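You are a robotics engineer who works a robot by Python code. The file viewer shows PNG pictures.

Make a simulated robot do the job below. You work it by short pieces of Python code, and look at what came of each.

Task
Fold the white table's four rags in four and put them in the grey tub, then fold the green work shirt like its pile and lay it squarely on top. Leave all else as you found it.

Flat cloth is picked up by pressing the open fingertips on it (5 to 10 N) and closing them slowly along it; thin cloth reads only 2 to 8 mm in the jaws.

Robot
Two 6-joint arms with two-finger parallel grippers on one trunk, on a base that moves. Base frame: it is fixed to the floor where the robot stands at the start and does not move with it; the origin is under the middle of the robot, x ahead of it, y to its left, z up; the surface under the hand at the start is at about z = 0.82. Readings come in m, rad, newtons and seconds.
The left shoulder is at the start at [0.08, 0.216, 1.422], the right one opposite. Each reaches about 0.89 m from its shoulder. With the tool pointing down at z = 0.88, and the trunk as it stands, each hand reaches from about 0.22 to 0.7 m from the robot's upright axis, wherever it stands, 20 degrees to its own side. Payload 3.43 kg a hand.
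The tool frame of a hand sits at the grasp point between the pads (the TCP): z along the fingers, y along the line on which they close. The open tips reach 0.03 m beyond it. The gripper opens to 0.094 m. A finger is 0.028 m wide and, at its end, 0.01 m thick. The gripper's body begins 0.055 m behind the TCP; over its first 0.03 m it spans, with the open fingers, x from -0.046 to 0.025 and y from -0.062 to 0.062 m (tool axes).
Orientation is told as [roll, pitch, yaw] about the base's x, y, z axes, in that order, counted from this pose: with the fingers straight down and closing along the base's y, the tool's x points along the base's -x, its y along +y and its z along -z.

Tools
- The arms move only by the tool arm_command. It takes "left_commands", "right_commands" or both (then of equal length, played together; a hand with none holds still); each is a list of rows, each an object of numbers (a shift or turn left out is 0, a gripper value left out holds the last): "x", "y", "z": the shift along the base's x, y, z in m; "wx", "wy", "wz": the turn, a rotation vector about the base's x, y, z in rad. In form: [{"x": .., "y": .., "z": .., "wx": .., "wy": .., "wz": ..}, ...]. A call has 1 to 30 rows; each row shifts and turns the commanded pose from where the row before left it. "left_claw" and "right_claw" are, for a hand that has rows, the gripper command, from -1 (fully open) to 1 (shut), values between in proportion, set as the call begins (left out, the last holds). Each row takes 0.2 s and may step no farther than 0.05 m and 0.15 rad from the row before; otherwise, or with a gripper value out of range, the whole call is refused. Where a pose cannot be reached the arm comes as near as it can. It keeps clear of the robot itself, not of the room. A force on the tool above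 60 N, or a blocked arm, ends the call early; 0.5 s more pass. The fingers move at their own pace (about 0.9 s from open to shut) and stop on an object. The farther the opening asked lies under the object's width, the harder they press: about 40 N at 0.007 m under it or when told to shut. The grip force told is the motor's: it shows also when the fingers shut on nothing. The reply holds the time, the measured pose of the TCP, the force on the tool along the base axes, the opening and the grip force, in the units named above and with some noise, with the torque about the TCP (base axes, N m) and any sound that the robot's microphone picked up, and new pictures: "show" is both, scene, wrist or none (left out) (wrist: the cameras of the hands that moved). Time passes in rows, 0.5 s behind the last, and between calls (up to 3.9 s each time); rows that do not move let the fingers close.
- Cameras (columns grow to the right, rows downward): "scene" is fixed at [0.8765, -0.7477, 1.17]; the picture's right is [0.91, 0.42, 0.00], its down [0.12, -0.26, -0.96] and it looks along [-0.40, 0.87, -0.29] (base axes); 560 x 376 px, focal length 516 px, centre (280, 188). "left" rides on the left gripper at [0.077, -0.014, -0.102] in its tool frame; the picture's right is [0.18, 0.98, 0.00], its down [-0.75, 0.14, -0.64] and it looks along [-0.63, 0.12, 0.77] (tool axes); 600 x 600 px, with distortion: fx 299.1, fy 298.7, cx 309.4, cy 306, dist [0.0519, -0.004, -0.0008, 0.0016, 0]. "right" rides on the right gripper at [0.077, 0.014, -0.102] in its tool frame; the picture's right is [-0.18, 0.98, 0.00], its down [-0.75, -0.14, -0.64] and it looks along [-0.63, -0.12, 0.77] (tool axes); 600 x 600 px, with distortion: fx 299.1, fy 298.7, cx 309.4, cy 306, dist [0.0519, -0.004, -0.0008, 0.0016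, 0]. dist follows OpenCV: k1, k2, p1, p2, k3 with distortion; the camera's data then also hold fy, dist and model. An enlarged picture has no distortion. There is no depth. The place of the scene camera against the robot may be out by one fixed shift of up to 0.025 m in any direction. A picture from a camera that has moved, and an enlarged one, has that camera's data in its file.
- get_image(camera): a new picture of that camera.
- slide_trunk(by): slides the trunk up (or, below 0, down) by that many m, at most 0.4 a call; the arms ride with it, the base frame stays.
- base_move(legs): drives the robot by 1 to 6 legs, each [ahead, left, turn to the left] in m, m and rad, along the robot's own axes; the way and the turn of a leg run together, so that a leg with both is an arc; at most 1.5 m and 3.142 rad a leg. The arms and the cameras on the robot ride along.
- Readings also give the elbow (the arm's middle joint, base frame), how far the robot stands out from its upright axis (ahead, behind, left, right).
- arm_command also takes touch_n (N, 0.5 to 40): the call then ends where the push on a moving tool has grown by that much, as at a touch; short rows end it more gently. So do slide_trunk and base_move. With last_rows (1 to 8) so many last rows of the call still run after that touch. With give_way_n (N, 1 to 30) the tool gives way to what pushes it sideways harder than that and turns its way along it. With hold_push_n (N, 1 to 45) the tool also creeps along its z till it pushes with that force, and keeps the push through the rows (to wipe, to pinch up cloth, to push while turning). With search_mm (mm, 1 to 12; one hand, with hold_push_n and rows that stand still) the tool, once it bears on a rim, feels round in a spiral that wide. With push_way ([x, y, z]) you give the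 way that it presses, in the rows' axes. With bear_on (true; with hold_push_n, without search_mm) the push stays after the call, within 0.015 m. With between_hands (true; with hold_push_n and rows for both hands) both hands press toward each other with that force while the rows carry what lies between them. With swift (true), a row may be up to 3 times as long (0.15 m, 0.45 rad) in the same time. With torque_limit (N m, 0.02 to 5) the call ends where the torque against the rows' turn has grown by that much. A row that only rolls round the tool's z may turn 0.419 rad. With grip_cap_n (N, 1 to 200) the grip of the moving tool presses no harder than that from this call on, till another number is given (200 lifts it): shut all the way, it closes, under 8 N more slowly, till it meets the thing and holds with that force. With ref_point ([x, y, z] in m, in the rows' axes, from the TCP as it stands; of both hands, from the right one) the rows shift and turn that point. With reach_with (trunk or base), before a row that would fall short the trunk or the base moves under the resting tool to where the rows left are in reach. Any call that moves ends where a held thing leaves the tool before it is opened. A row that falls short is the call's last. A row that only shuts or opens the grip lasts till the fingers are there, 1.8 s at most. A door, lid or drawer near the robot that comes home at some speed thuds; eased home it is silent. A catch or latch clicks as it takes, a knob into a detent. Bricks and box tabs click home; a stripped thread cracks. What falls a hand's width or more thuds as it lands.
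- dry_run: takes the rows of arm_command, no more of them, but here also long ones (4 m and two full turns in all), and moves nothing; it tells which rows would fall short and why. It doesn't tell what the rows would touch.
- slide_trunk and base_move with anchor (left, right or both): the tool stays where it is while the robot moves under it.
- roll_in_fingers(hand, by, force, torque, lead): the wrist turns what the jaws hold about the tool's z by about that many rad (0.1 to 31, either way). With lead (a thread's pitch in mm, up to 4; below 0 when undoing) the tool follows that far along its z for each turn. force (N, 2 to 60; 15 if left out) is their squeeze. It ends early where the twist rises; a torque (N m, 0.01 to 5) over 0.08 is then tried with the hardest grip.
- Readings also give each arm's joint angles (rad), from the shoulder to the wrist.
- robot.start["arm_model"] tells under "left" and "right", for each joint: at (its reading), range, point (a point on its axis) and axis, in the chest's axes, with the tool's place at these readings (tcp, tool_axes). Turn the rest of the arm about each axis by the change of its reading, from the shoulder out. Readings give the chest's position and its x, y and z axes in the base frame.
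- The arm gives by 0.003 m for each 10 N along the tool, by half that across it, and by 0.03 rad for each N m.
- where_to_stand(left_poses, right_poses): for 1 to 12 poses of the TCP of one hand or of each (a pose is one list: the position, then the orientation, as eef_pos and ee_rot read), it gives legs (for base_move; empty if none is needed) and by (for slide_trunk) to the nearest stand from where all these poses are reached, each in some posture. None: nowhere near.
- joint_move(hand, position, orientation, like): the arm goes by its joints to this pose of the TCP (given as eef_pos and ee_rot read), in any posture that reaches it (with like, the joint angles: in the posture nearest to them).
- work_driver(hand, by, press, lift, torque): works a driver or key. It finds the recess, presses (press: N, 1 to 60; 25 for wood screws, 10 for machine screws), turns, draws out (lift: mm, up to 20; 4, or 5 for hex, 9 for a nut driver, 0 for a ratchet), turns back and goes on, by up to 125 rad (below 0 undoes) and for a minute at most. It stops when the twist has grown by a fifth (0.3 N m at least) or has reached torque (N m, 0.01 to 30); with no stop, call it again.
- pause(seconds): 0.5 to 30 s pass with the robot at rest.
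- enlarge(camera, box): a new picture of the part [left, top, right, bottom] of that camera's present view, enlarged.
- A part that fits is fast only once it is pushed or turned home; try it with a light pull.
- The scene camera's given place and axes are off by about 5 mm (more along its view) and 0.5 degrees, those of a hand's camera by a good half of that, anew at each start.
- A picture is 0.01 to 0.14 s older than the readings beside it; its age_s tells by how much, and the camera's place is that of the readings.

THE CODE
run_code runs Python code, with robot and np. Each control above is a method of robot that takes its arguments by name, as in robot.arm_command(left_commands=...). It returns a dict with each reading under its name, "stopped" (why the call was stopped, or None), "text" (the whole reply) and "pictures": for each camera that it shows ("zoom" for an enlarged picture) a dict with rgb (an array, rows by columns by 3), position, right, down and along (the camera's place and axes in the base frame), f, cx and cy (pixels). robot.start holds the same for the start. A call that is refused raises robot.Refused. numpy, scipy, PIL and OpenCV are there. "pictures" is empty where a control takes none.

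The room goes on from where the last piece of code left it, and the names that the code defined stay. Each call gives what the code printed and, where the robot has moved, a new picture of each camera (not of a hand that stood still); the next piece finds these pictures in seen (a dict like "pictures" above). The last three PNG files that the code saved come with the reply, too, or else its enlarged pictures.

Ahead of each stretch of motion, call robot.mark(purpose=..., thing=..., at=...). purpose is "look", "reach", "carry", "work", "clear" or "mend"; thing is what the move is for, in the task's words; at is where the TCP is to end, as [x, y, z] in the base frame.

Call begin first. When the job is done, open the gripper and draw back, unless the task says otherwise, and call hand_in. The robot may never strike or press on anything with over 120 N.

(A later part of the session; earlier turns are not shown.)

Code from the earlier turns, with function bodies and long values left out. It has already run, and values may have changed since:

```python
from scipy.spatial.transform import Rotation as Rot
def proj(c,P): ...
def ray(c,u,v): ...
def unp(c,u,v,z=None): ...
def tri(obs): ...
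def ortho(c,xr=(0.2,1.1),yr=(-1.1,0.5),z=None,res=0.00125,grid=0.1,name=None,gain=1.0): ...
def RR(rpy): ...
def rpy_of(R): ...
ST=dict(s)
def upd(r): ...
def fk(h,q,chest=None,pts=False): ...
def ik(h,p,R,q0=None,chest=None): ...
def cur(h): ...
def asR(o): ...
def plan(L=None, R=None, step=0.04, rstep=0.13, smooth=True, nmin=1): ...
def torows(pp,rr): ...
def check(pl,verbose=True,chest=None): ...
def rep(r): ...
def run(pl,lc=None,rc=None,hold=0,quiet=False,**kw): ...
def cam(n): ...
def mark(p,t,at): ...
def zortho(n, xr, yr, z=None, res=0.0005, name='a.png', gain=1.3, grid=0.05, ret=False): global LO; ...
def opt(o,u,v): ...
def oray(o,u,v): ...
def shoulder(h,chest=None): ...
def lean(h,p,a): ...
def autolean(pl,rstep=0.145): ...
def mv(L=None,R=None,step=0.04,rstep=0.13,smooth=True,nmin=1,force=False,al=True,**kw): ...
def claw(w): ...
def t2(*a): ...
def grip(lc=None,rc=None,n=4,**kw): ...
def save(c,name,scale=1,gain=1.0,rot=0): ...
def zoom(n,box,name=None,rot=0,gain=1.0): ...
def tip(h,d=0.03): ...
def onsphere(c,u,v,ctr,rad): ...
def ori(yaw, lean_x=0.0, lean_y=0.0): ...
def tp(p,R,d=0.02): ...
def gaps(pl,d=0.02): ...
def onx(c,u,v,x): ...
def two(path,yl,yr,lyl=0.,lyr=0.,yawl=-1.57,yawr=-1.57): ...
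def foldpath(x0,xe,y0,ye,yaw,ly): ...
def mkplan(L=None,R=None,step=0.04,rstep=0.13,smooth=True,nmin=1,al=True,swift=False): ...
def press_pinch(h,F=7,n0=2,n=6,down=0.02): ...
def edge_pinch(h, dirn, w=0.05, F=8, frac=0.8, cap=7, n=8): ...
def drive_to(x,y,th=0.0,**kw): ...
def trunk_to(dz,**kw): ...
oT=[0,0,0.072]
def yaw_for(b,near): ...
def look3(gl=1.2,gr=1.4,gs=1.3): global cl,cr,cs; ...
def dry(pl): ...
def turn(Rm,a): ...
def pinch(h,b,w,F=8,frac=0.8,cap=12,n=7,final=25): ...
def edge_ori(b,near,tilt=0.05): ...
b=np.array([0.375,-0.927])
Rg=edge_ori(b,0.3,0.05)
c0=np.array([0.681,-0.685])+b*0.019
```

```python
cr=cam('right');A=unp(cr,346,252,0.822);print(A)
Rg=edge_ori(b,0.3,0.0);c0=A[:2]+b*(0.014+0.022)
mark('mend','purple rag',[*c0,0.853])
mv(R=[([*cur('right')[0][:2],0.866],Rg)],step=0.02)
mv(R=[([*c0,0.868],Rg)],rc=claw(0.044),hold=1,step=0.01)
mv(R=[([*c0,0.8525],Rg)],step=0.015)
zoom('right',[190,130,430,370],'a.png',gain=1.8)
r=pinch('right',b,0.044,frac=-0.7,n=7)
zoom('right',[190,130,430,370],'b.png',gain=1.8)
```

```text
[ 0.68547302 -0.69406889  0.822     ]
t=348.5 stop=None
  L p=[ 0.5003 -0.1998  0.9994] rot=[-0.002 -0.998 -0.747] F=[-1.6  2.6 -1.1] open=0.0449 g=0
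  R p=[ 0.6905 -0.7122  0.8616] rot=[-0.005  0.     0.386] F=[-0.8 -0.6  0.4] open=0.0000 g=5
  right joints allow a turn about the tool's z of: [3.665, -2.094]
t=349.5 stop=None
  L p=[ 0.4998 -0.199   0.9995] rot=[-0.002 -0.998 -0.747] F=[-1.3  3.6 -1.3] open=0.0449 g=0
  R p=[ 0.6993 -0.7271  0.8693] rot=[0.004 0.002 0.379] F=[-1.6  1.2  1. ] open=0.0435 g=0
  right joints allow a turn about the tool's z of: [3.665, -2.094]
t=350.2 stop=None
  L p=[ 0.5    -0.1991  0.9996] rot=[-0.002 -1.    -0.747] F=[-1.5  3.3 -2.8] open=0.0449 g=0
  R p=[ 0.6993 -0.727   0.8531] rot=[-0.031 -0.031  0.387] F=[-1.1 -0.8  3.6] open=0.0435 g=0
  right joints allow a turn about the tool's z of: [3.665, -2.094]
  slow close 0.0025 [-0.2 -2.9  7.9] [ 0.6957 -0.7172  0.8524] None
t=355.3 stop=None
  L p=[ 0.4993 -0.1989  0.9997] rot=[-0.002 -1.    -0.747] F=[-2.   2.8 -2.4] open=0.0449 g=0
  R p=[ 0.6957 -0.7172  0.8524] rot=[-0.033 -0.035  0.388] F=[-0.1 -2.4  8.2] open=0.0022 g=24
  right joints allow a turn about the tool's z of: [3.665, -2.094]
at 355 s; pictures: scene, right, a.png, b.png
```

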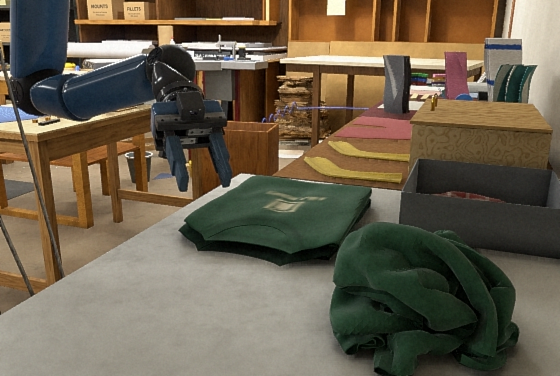

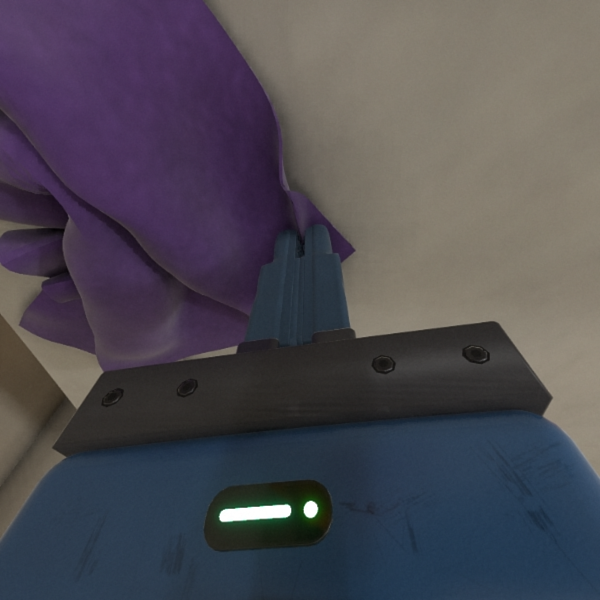

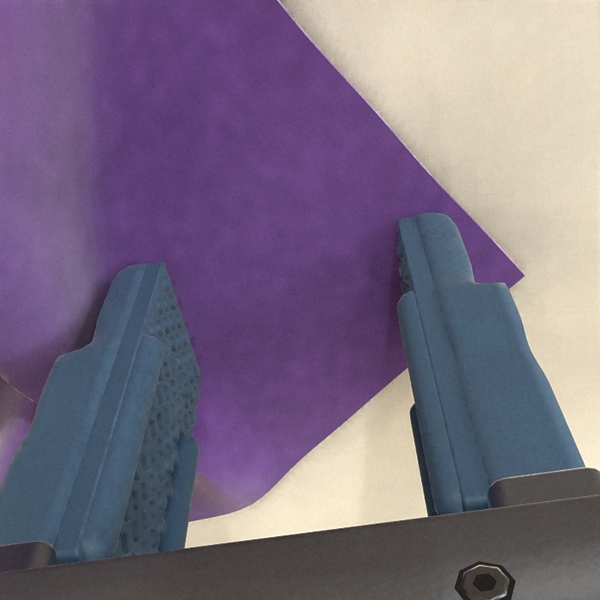

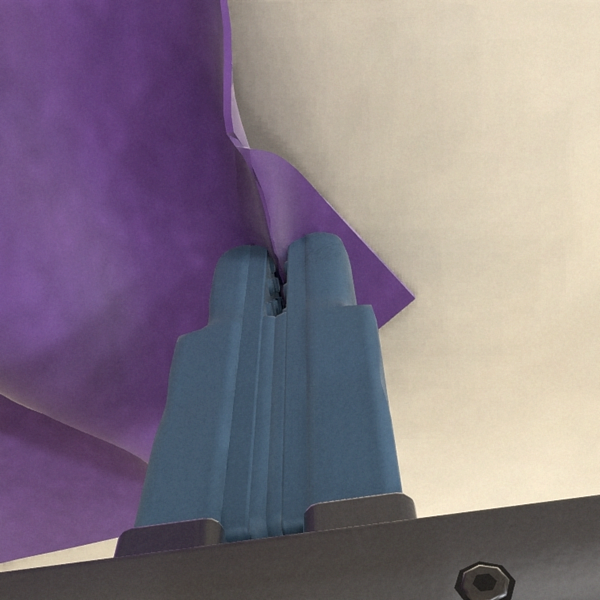

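```python
mark('work','purple rag',[0.65,-0.44,1.21])
Rw=[tp([0.69,-0.71,0.92],ori(0.5,0.05)),tp([0.68,-0.60,1.08],ori(1.0,0.3)),tp([0.66,-0.44,1.195],ori(1.57,0.6))]
Lw=[([0.50,-0.21,1.0],[0,-1.05,-0.8]),([0.51,-0.23,0.99],[0,-1.1,-0.85]),([0.52,-0.25,0.985],[0,-1.15,-0.9])]
pl=mkplan(Lw,Rw,step=0.035)
if check(pl) and dry(pl): run(pl)
```

```text
left rows 14 worst 0.0000 m 0.000 rad at 9 max joint step 0.03 q [-0.14 -0.29  0.    2.02  0.89 -0.94 -0.99]
right rows 14 worst 0.0000 m 0.000 rad at 13 max joint step 0.29 q [-0.16  0.46  0.    2.2  -0.1  -1.99 -1.49]
every row is in reach
t=358.8 stop=None
  L p=[ 0.5199 -0.2503  0.9849] rot=[ 0.011 -1.147 -0.908] F=[-1.6  2.5 -1.5] open=0.0449 g=0
  R p=[ 0.6473 -0.4387  1.2074] rot=[-0.681 -0.005  1.569] F=[-2.5  0.6 -1. ] open=0.0022 g=23
  left joints allow a turn about the tool's z of: [1.92, -4.014]
  right joints allow a turn about the tool's z of: [4.363, -1.396]
at 359 s; pictures: scene, right, left
```

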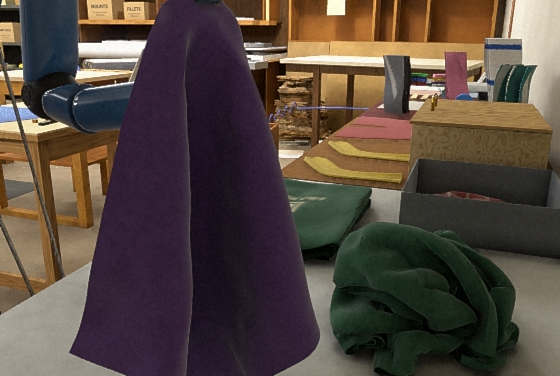

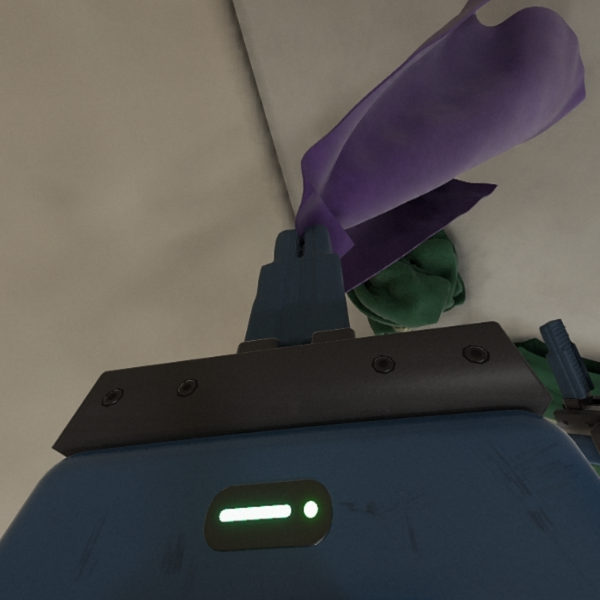

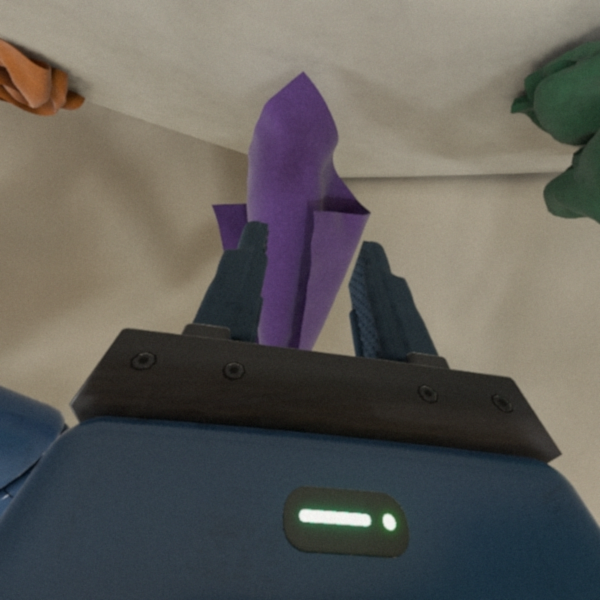

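```python
z1=zoom('scene',[0,0,420,376],'a.png',gain=1.6)
z2=zoom('left',[170,60,470,360],'b.png',gain=1.4)
z3=zoom('right',[200,0,600,400],'c.png',gain=1.4)
```

```text
at 361 s; pictures: a.png, b.png, c.png
```

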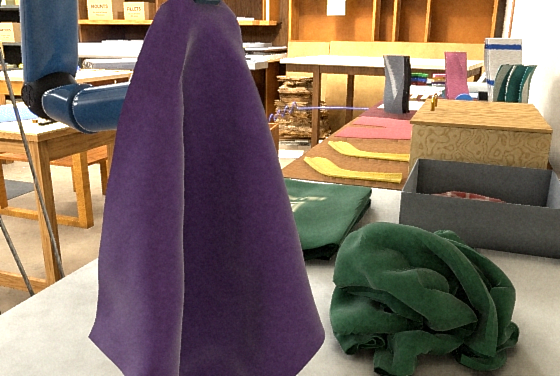

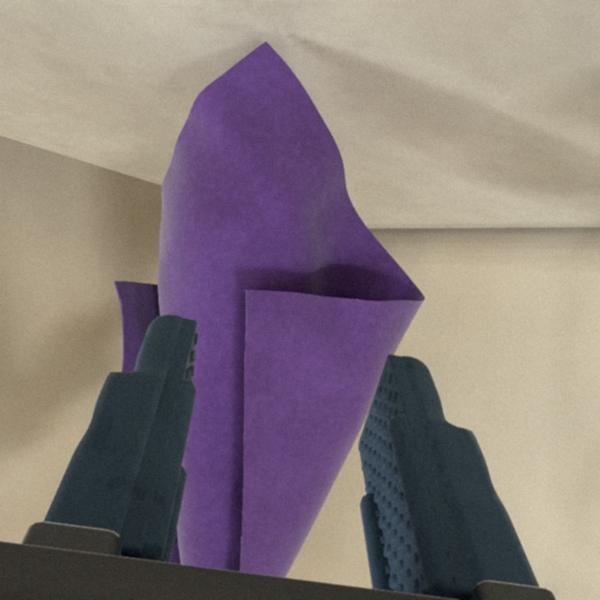

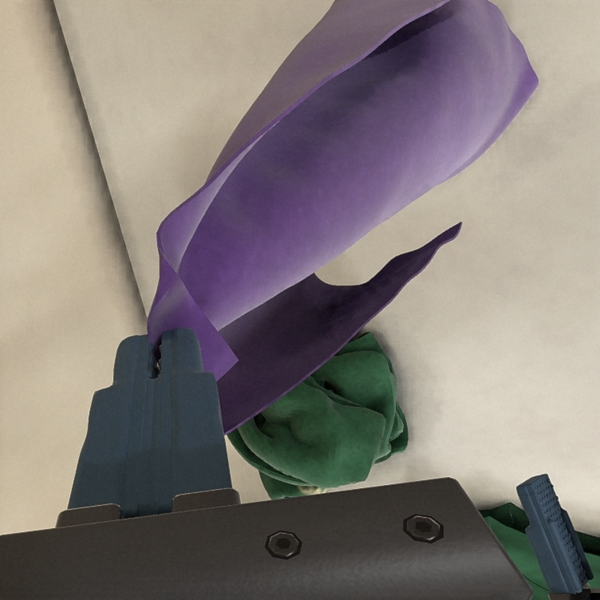

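```python
C,e=tri([(z2,246,290),(z3,461,223)]);print(C,e,np.linalg.norm(C-tip('right',0.025)))
B,e2=tri([(z2,424,299),(z3,328,285)]);print(B,e2)
print(tri([(z2,266,42),(z3,537,82)]))
zp=z2
```

```text
[ 0.63776235 -0.41039363  0.9438023 ] [0.0014443192926191846, 0.0014443192926191116] 0.24709795865375667
[ 0.72342615 -0.36212464  0.93250826] [0.002635346086297597, 0.0026353460862976598]
(array([ 0.64486947, -0.45153534,  0.81909057]), [0.01154628249973242, 0.011546282499732436])
at 361 s; pictures: none, as the robot has not moved
```

```python
pR,RRr=cur('right');g=tip('right',0.025)
oH=[0,-1.35,-0.25];RH=RR(oH);Cn=g+Rot.from_rotvec([0,0,-0.35]).apply(C-g)+[0,0.02,0.0]
G=Cn+[0,0,0.03]-RH[:,2]*0.085
pl=mkplan(L=[(G,oH)],R=[tp(g+[0,0.02,0.0],turn(RRr,-0.35),0.025)],step=0.03,rstep=0.1)
mark('reach','purple rag',Cn)
if check(pl) and dry(pl): run(pl)
```

```text
left rows 7 worst 0.0000 m 0.000 rad at 4 max joint step 0.45 q [-0.84 -0.07  0.    1.72 -1.09 -0.66  1.13]
right rows 7 worst 0.0000 m 0.000 rad at 4 max joint step 0.05 q [-0.34  0.47  0.    2.14 -0.45 -1.97 -1.19]
every row is in reach
t=363.4 stop=None
  L p=[ 0.5693 -0.3627  0.9929] rot=[-0.021 -1.351 -0.239] F=[ 1.2  7.1 -3.6] open=0.0449 g=0
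  R p=[ 0.6493 -0.4139  1.2079] rot=[-0.714 -0.023  1.216] F=[-2.1  1.2  0.3] open=0.0022 g=23
  left joints allow a turn about the tool's z of: [4.014, -1.745]
  right joints allow a turn about the tool's z of: [4.189, -1.745]
at 363 s; pictures: scene, right, left
```

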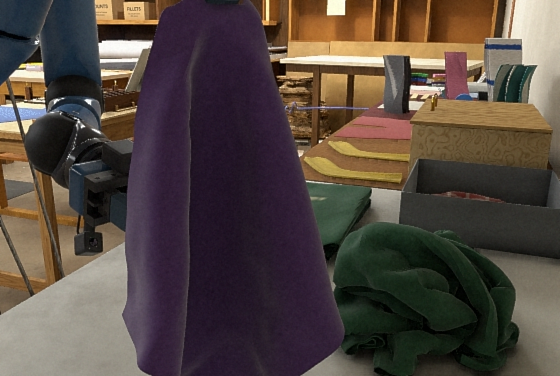

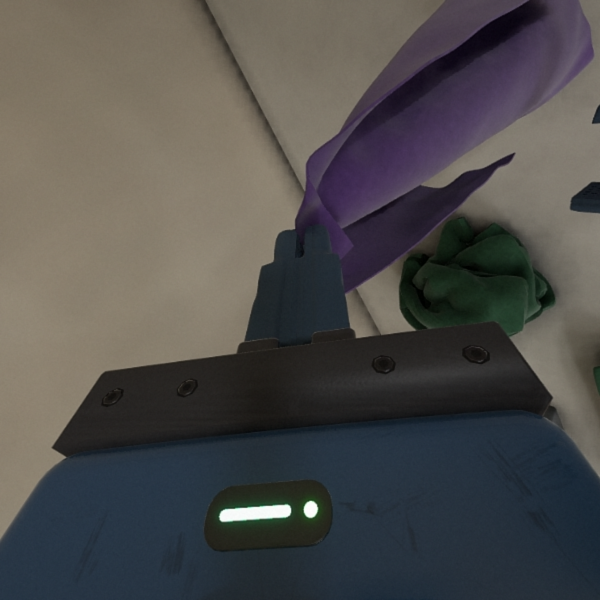

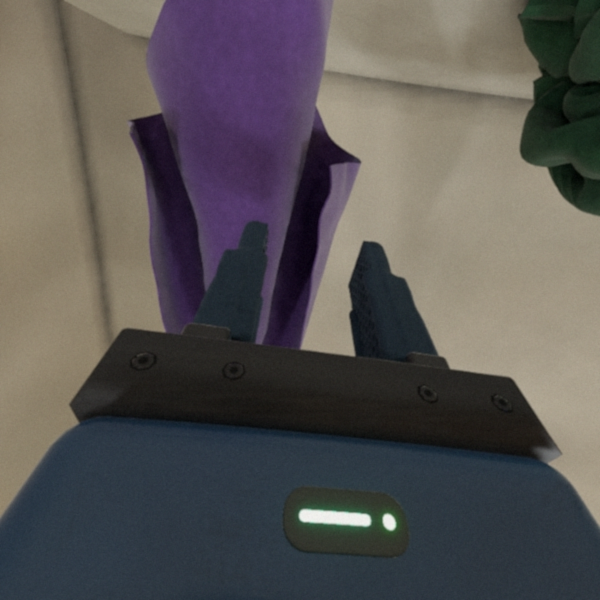

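```python
z2=zoom('left',[200,110,440,350],'b.png',gain=1.5)
z3=zoom('right',[330,30,600,300],'c.png',gain=1.4);print(proj(z2,Cn),proj(z3,Cn))
```

```text
[301.01919372 131.60766275] [424.5860202  256.83560227]
at 365 s; pictures: b.png, c.png
```

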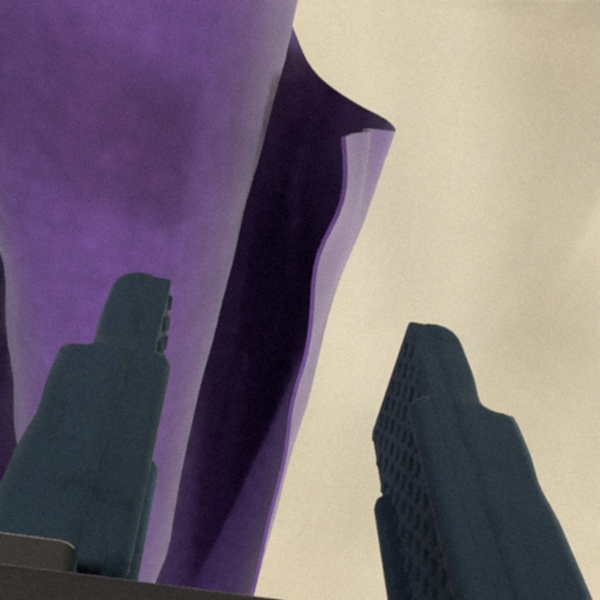

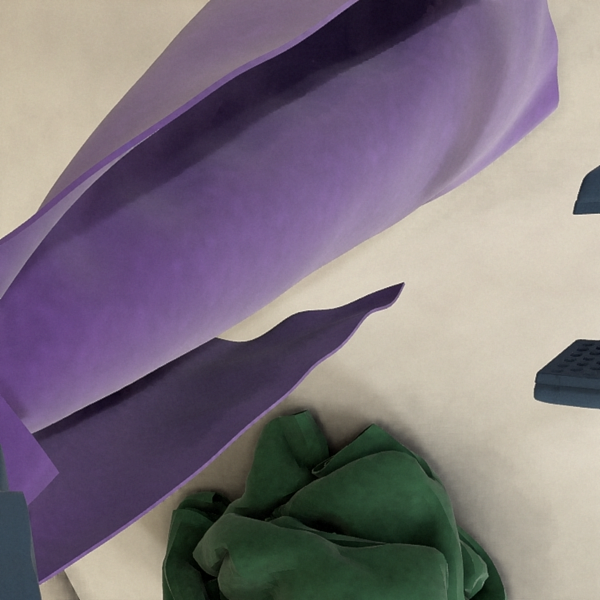

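```python
C,e=tri([(z2,342,137),(z3,403,283)]);print(C,e,np.linalg.norm(C-tip('right',0.025)))
def air_grab(h,C,o,w=0.04,want=(0.012,0,0.004),pre=0.045):
    RH=asR(o);G=C-RH@np.array(want)
    W=[(G-RH[:,2]*pre,RH),(G,RH)]
    pl=mkplan(**{h[0].upper():W},step=0.022,rstep=0.08)
    if not(check(pl) and dry(pl)): raise Exception('unreachable')
    run(pl,**{h[0]+'c':claw(w)})
    zoom(h,[200,150,420,370],'a.png',gain=1.6)
    r=grip(**{h[0]+'c':1},n=5,grip_cap_n=20)
    zoom(h,[240,190,400,350],'b.png',gain=1.7)
    print('gap',np.linalg.norm(tip('left',0.017)-tip('right',0.017)),ST[h+'_joint angles']);return r
if e[0]<0.003: air_grab('left',C,[0,-1.4,-0.2],w=0.036)
```

```text
[ 0.65794202 -0.37531395  0.94312963] [0.0005980546746246279, 0.0005980546746245972] 0.24985813952347252
left rows 5 worst 0.0000 m 0.000 rad at 2 max joint step 0.11 q [-0.72  0.15  0.    1.31 -1.41 -0.52  1.48]
every row is in reach
t=366.5 stop=None
  L p=[ 0.6563 -0.3748  0.9558] rot=[ 0.003 -1.401 -0.195] F=[-0.3  5.5 -3.2] open=0.0358 g=0
  R p=[ 0.6491 -0.4137  1.2081] rot=[-0.714 -0.023  1.216] F=[-1.   0.7  0.5] open=0.0022 g=23
  left joints allow a turn about the tool's z of: [4.363, -1.396]
t=369.4 stop=None
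  L p=[ 0.6558 -0.3753  0.9552] rot=[ 0.005 -1.4   -0.197] F=[-0.1  5.6 -2.4] open=0.0063 g=36
  R p=[ 0.6494 -0.4139  1.2079] rot=[-0.714 -0.023  1.216] F=[-1.4  1.1  0. ] open=0.0022 g=23
  left joints allow a turn about the tool's z of: [4.363, -1.396]
gap 0.24616485889855286 [-0.723, 0.157, 0.0, 1.309, -1.414, -0.536, 1.487]
at 370 s; pictures: scene, left, a.png, b.png
```

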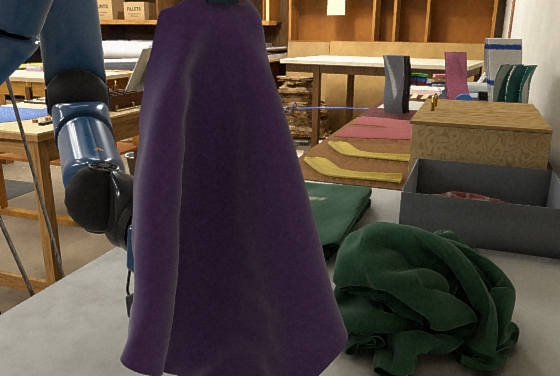

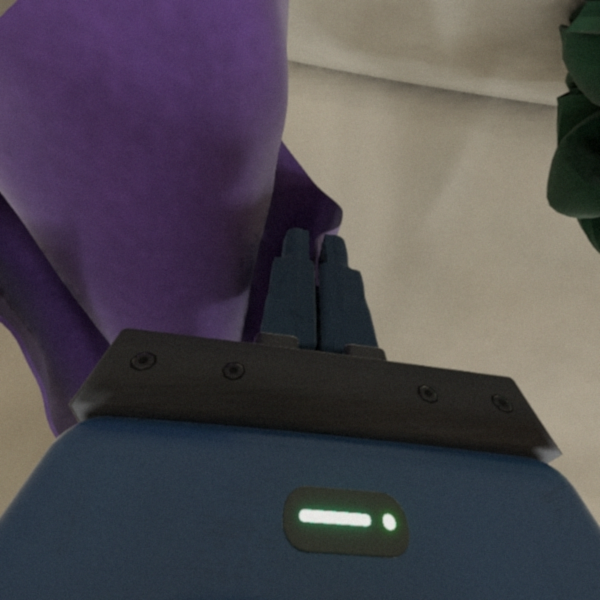

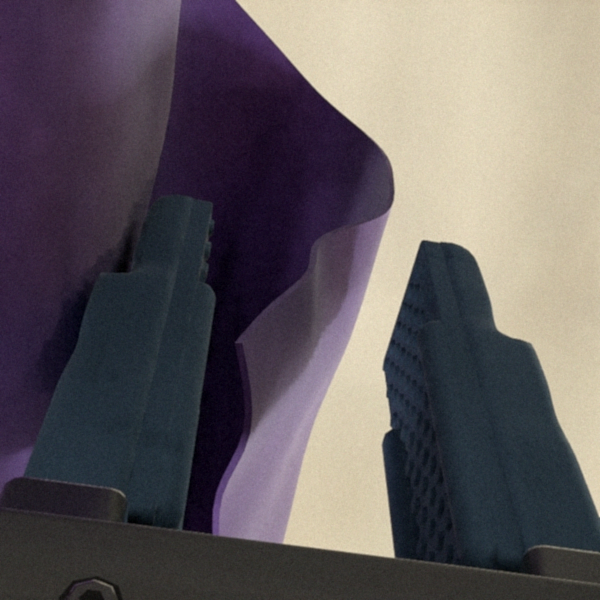

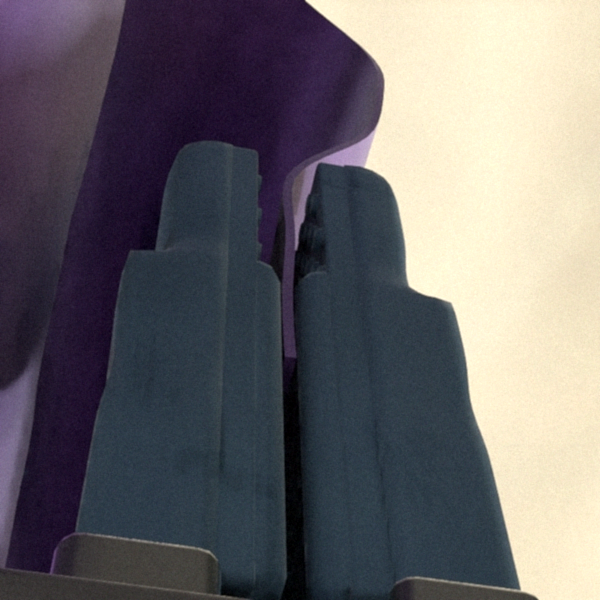

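```python
Lw=[tp([0.665,-0.35,0.98],RR([0,-1.0,-0.25])),tp([0.67,-0.33,1.05],ori(-0.9,0.55,-0.1)),tp([0.68,-0.33,1.13],ori(-1.57,0.45,0.1))]
Rw=[tp([0.665,-0.46,1.175],ori(1.35,0.65,0.1),0.028),tp([0.67,-0.52,1.15],ori(1.45,0.55,0.2),0.028),tp([0.68,-0.57,1.118],ori(1.57,0.45,0.3),0.028)]
pl=mkplan(Lw,Rw,step=0.03);ok=check(pl);print(gaps(pl,0.024))
if ok and dry(pl):
    mark('work','purple rag',Rw[-1][0]);run(pl)
```

```text
left rows 16 worst 0.0000 m 0.000 rad at 4 max joint step 0.43 q [-0.58  0.66  0.    1.64 -0.35 -1.94 -1.17]
right rows 16 worst 0.0000 m 0.000 rad at 14 max joint step 0.16 q [ 0.31  0.5   0.    1.89  0.46 -1.99 -1.61]
[0.242 0.236 0.233 0.23  0.226 0.223 0.221 0.219 0.219 0.218 0.219 0.219
 0.221 0.225 0.229 0.235 0.242]
every row is in reach
t=374.1 stop=None
  L p=[ 0.6719 -0.3319  1.148 ] rot=[ 0.448  0.096 -1.553] F=[-2.6 -0.5  0.5] open=0.0062 g=36
  R p=[ 0.6666 -0.5779  1.1416] rot=[-0.464 -0.293  1.639] F=[-0.6 -0.7 -0.9] open=0.0022 g=22
  left joints allow a turn about the tool's z of: [1.745, -4.189]
  right joints allow a turn about the tool's z of: [4.538, -1.396]
at 374 s; pictures: scene, right, left
```

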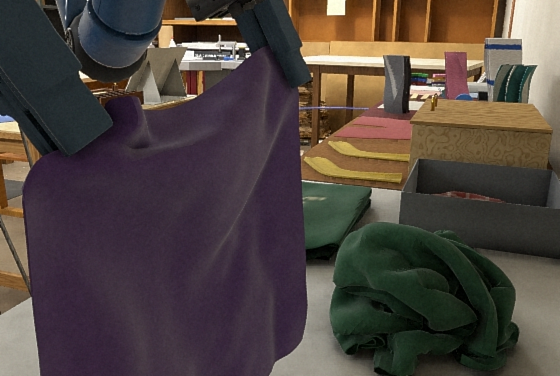

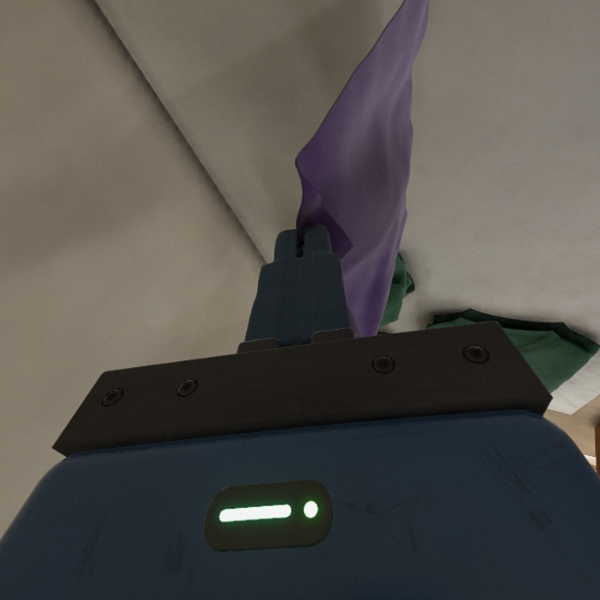

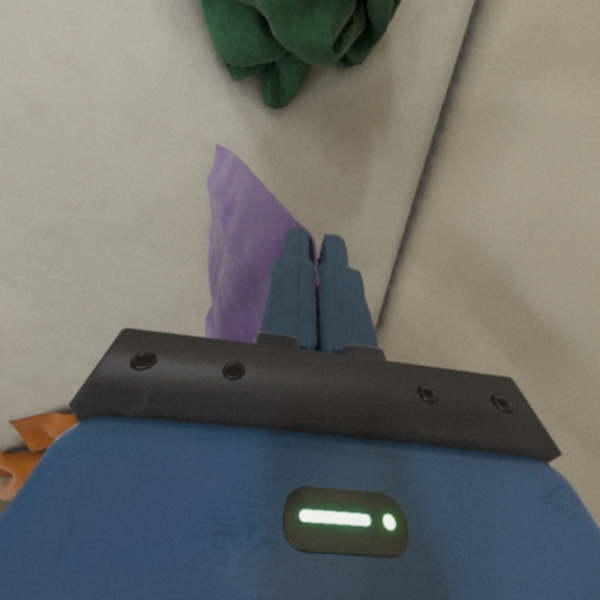

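```python
path=[(0.66,1.08,0.4),(0.57,1.0,0.3),(0.47,0.955,0.2),(0.41,0.945,0.2)]
Lw=[tp([x,-0.326,z],ori(-1.57,a,0.1)) for x,z,a in path];Rw=[tp([x,-0.576,z-0.01],ori(1.57,a,0.3),0.028) for x,z,a in path]
pl=mkplan(Lw,Rw,step=0.028);ok=check(pl);print(gaps(pl,0.024))
if ok and dry(pl):
    mark('work','purple rag',Rw[-1][0]);run(pl)
    OL=zortho('left',(0.37,0.68),(-0.56,-0.26),name='a.png',gain=1.2)
    OR=zortho('right',(0.37,0.68),(-0.68,-0.32),name='b.png',gain=1.5)
```

```text
left rows 13 worst 0.0000 m 0.000 rad at 13 max joint step 0.06 q [-0.92  0.04  0.    2.01 -0.24 -1.99 -0.75]
right rows 13 worst 0.0000 m 0.000 rad at 11 max joint step 0.07 q [ 0.6  -0.23  0.    2.24  0.4  -1.99 -2.01]
[0.241 0.248 0.252 0.252 0.252 0.252 0.252 0.252 0.252 0.252 0.252 0.252
 0.252 0.252]
every row is in reach
t=380.4 stop=None
  L p=[ 0.406  -0.3279  0.9644] rot=[ 0.199  0.098 -1.56 ] F=[-0.2  1.1 -0.4] open=0.0063 g=36
  R p=[ 0.4039 -0.5835  0.9612] rot=[-0.201 -0.298  1.6  ] F=[-1.  -1.2  0.1] open=0.0022 g=23
  left joints allow a turn about the tool's z of: [2.269, -3.665]
  right joints allow a turn about the tool's z of: [4.887, -0.873]
at 381 s; pictures: scene, right, left, a.png, b.png
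```

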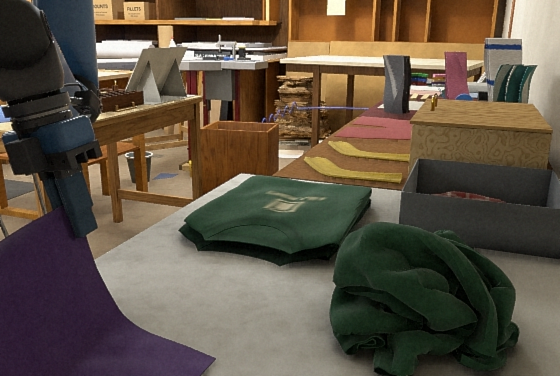

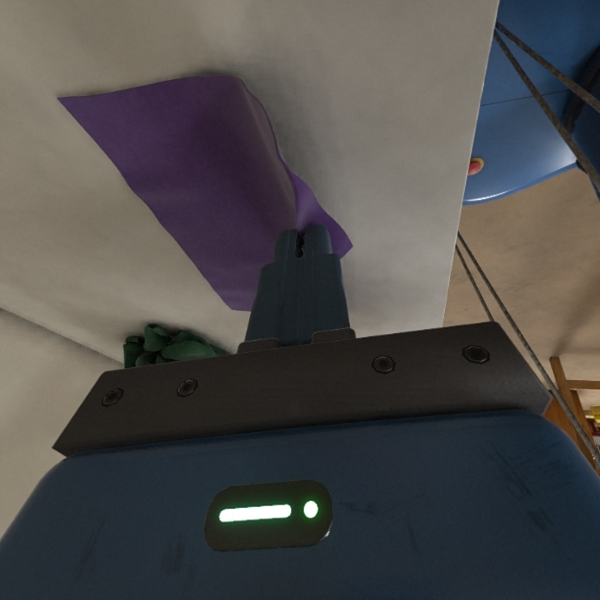

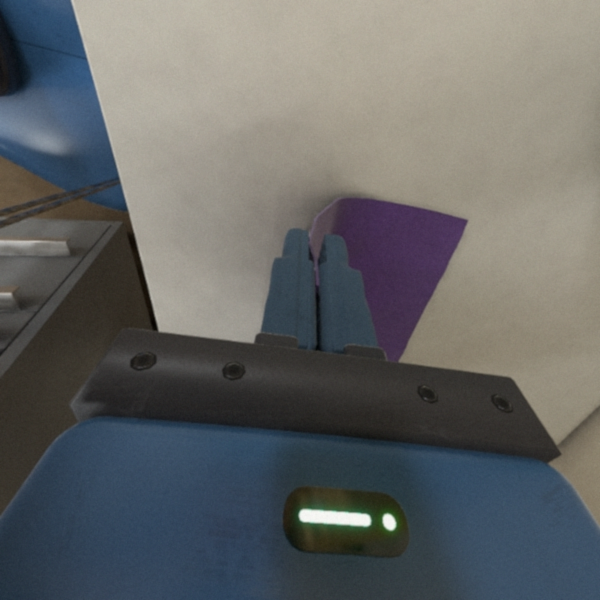

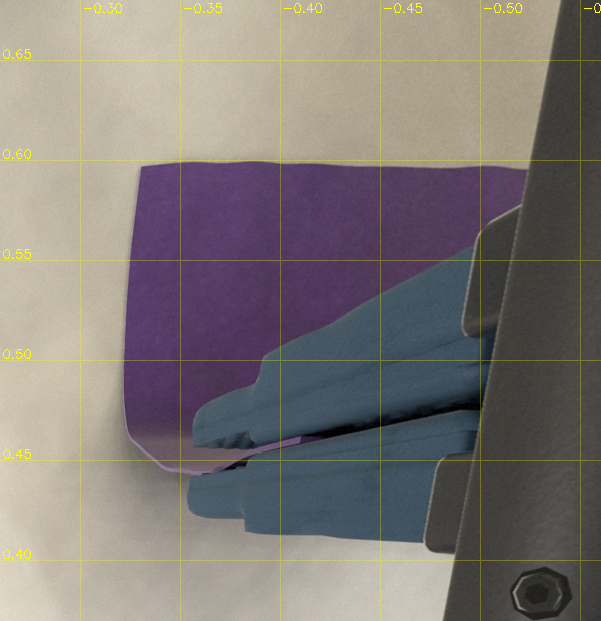

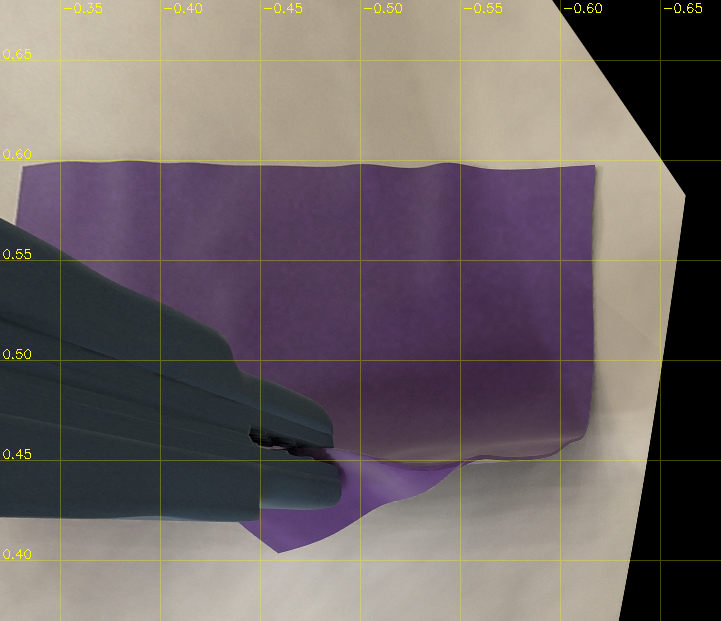

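```python
Lw=foldpath(0.41,0.559,-0.326,-0.335,-1.57,0.1)
Rw=[tp([0.46,-0.578,0.93],ori(1.57,0.1,0.3),0.028),tp([0.52,-0.581,0.89],ori(1.57,-0.1,0.3),0.028),tp([0.555,-0.583,0.838],ori(1.57,-0.3,0.25),0.028)]
pl=mkplan(Lw,Rw,step=0.025);ok=check(pl);print(gaps(pl,0.024))
if ok and dry(pl):
    mark('work','purple rag',Rw[-1][0]);run(pl)
    mark('clear','purple rag',[0.52,-0.60,0.94])
    grip(lc=claw(0.035),rc=claw(0.03),n=2)
    pL,_=cur('left');pR,RRr=cur('right');o=[0,0,0]
    mv(L=[(pL+[0.012,0,0.012],None),(pL+[0.025,0,0.035],None),([0.56,-0.31,0.94],[0,0,-1.1]),([0.52,-0.29,0.95],o)],
       R=[(pR+[0.025,-0.015,0.0],ori(1.57,-0.1,0.1)),(pR+[0.045,-0.028,0.02],ori(1.57,0,0)),([0.58,-0.61,0.935],[0,0,1.0]),([0.52,-0.60,0.94],o)],rstep=0.14,step=0.03)
    OL=zortho('left',(0.41,0.67),(-0.52,-0.22),name='a.png',gain=1.2)
    OR=zortho('right',(0.41,0.67),(-0.70,-0.40),name='b.png',gain=1.5)
```

```text
left rows 8 worst 0.0000 m 0.000 rad at 3 max joint step 0.28 q [-0.55  0.63  0.    0.8   0.07 -1.74 -1.02]
right rows 8 worst 0.0000 m 0.000 rad at 3 max joint step 0.21 q [ 0.29  0.4   0.    1.17  0.16 -1.92 -1.83]
[0.251 0.25  0.25  0.25  0.251 0.25  0.25  0.25  0.249]
every row is in reach
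t=383.7 stop=None
  L p=[ 0.5648 -0.3369  0.8664] rot=[-0.298  0.101 -1.586] F=[-0.7 -2.   0.3] open=0.0063 g=36
  R p=[ 0.5657 -0.5901  0.8638] rot=[ 0.304 -0.25   1.532] F=[-1.2 -0.5  0.6] open=0.0022 g=23
  left joints allow a turn about the tool's z of: [1.92, -4.014]
  right joints allow a turn about the tool's z of: [4.712, -1.047]
t=385.3 stop=None
  L p=[ 0.5651 -0.337   0.8661] rot=[-0.298  0.101 -1.586] F=[-1.1 -1.7  0. ] open=0.0353 g=0
  R p=[ 0.5637 -0.5901  0.864 ] rot=[ 0.305 -0.25   1.532] F=[-0.7 -1.1  0.7] open=0.0302 g=0
  left joints allow a turn about the tool's z of: [1.92, -4.014]
  right joints allow a turn about the tool's z of: [4.712, -1.047]
t=388.8 stop=None
  L p=[ 0.5193 -0.2899  0.9498] rot=[ 0.    -0.003  0.   ] F=[ 0.2 -0.3  2.3] open=0.0353 g=0
  R p=[ 0.5204 -0.5994  0.9397] rot=[ 0.     0.    -0.002] F=[-0.1 -1.1  0.7] open=0.0302 g=0
  left joints allow a turn about the tool's z of: [3.491, -2.443]
  right joints allow a turn about the tool's z of: [3.142, -2.618]
at 389 s; pictures: scene, right, left, a.png, b.png
```

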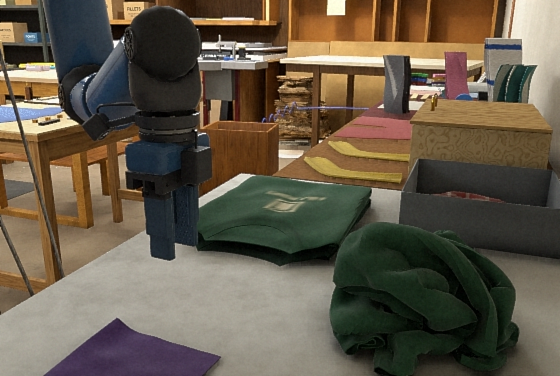

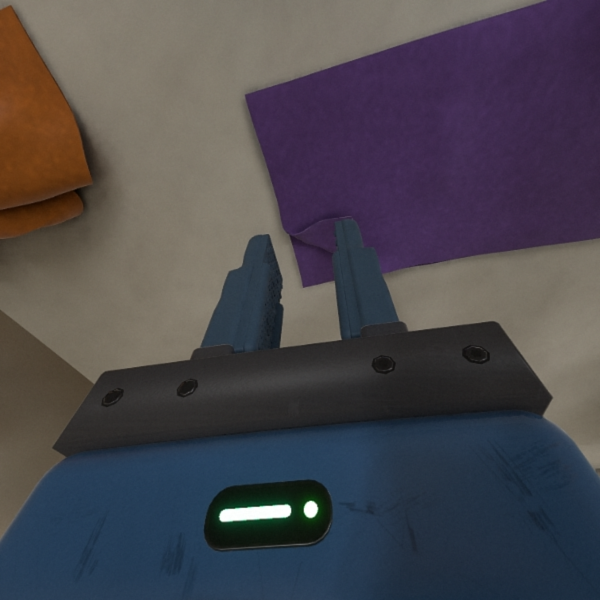

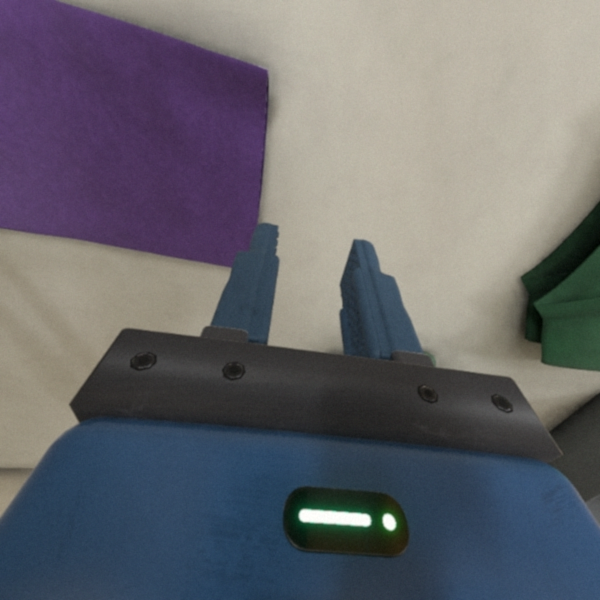

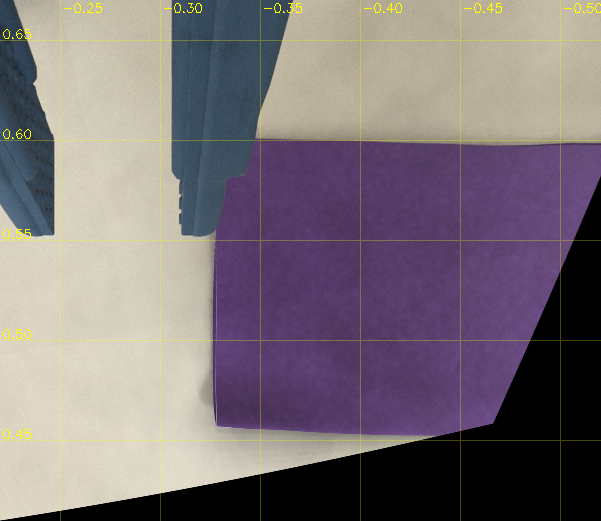

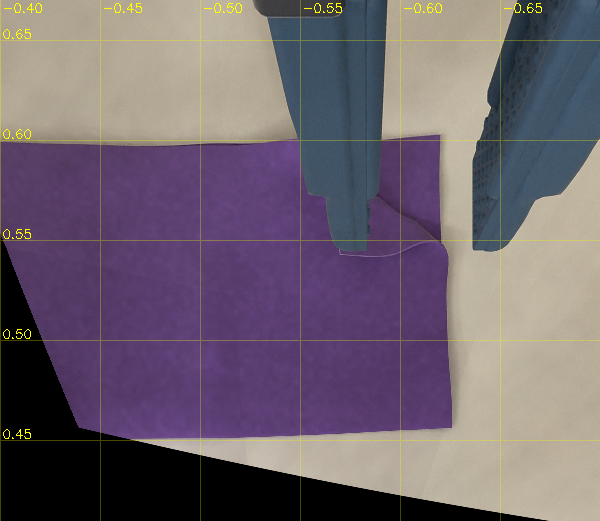

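```python
od=[0,0,0.785]
mark('mend','purple rag',[0.605,-0.63,0.854])
mv(R=[([0.526,-0.556,0.885],od),([0.527,-0.555,0.8538],od)],rc=claw(0.008),step=0.03)
mv(R=[([0.603,-0.629,0.8538],od),([0.61,-0.636,0.875],od),([0.56,-0.60,0.93],[0,0,0.3]),([0.52,-0.56,0.94],o)],step=0.02)
OR=zortho('right',(0.41,0.67),(-0.70,-0.40),name='b.png',gain=1.5)
```

```text
t=391.0 stop=None
  L p=[ 0.5195 -0.29    0.9503] rot=[ 0.    -0.003  0.002] F=[-0.2 -0.3  2.9] open=0.0353 g=0
  R p=[ 0.5267 -0.5554  0.8534] rot=[0.002 0.003 0.785] F=[-0.4 -0.5  0.7] open=0.0085 g=0
  right joints allow a turn about the tool's z of: [3.84, -1.92]
t=394.4 stop=None
  L p=[ 0.5195 -0.29    0.9503] rot=[ 0.    -0.003  0.002] F=[-0.5  0.2  2.1] open=0.0353 g=0
  R p=[ 0.52   -0.56    0.9404] rot=[0.    0.    0.004] F=[-0.4 -1.2  0.7] open=0.0080 g=0
  right joints allow a turn about the tool's z of: [3.142, -2.793]
at 394 s; pictures: scene, right, b.png
```

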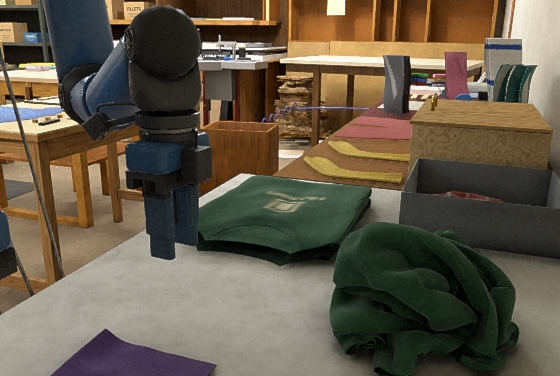

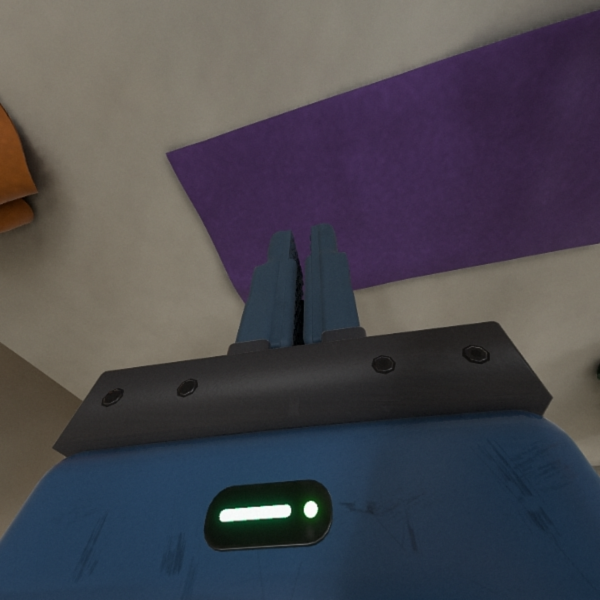

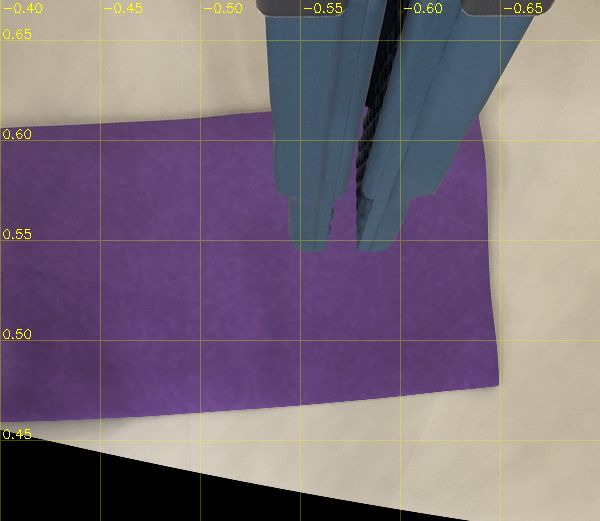

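```python
OL=zortho('left',(0.41,0.67),(-0.52,-0.26),name='a.png',gain=1.2)
zoom('scene',[40,300,230,376],'b.png',gain=1.8)
z=zoom('right',[200,230,320,350],'c.png',gain=1.8)
```

```text
at 394 s; pictures: a.png, b.png, c.png
```

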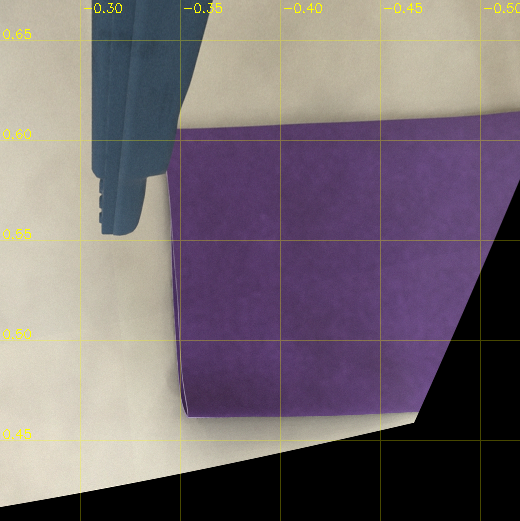

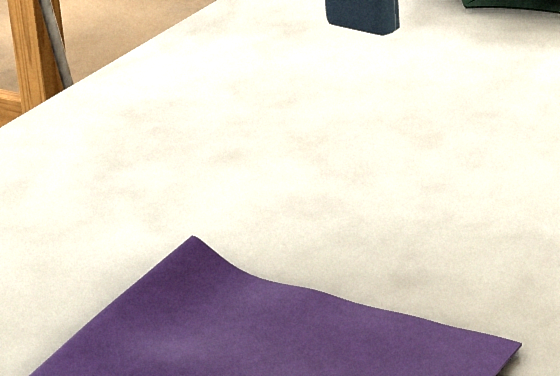

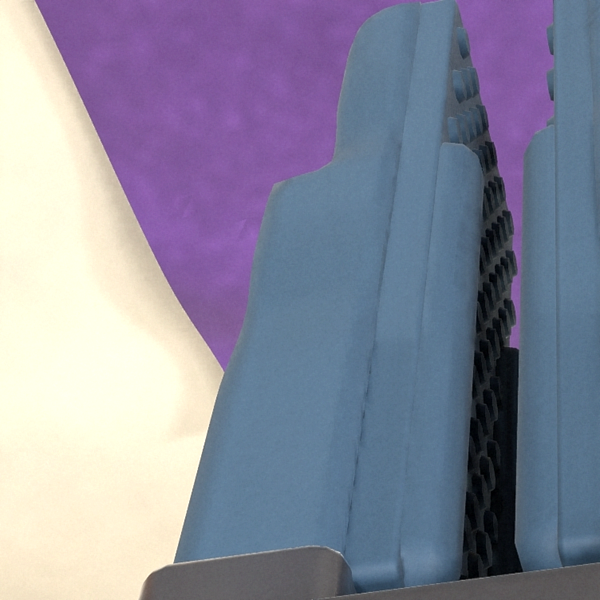

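```python
o3=[0,0,0.07];b=np.array([0.07,-0.998]);c0=np.array([0.537,-0.347])+b*0.018
mark('reach','purple rag',[*c0,0.853])
mv(R=[([0.53,-0.43,0.93],o3),([*c0,0.89],o3),([*c0,0.853],o3)],L=[([0.50,-0.21,0.96],o),([0.49,-0.17,0.965],o),([0.49,-0.16,0.965],o)],rc=claw(0.044),step=0.035)
zoom('right',[170,100,470,400],'a.png',gain=1.7)
r=pinch('right',b,0.044)
zoom('right',[170,100,470,400],'b.png',gain=1.7)
if r['right_opening']>0.002:
    mark('work','purple rag',[0.552,-0.63,0.87])
    mv(R=[([0.539,-0.395,0.89],o3)],step=0.025)
    zoom('scene',[50,250,238,376],'c.png',gain=1.8)
```

```text
t=396.2 stop=None
  L p=[ 0.4904 -0.1599  0.9644] rot=[-0.023 -0.075  0.   ] F=[-1.7  0.5 -0.5] open=0.0353 g=0
  R p=[ 0.5381 -0.3646  0.8533] rot=[-0.004  0.002  0.065] F=[-0.4 -2.1  0.7] open=0.0440 g=0
  left joints allow a turn about the tool's z of: [3.142, -2.618]
  right joints allow a turn about the tool's z of: [2.618, -3.142]
  slow close 0.0104 [-0.6  1.   7.4] [ 0.54   -0.3776  0.8522] None
t=401.6 stop=None
  L p=[ 0.4896 -0.16    0.9646] rot=[-0.023 -0.075  0.   ] F=[-1.6  0.7 -0.7] open=0.0353 g=0
  R p=[ 0.5399 -0.3788  0.8523] rot=[-0.003 -0.003  0.07 ] F=[-1.1 -0.9  7. ] open=0.0074 g=23
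  right joints allow a turn about the tool's z of: [2.618, -3.142]
t=402.7 stop=None
  L p=[ 0.4904 -0.1599  0.9645] rot=[-0.023 -0.073  0.   ] F=[-2.3  0.3  1. ] open=0.0353 g=0
  R p=[ 0.5389 -0.3952  0.8864] rot=[-0.003  0.005  0.072] F=[-1.4 -1.6 -0.5] open=0.0034 g=21
  right joints allow a turn about the tool's z of: [2.793, -3.142]
at 403 s; pictures: scene, right, left, a.png, b.png, c.png
```

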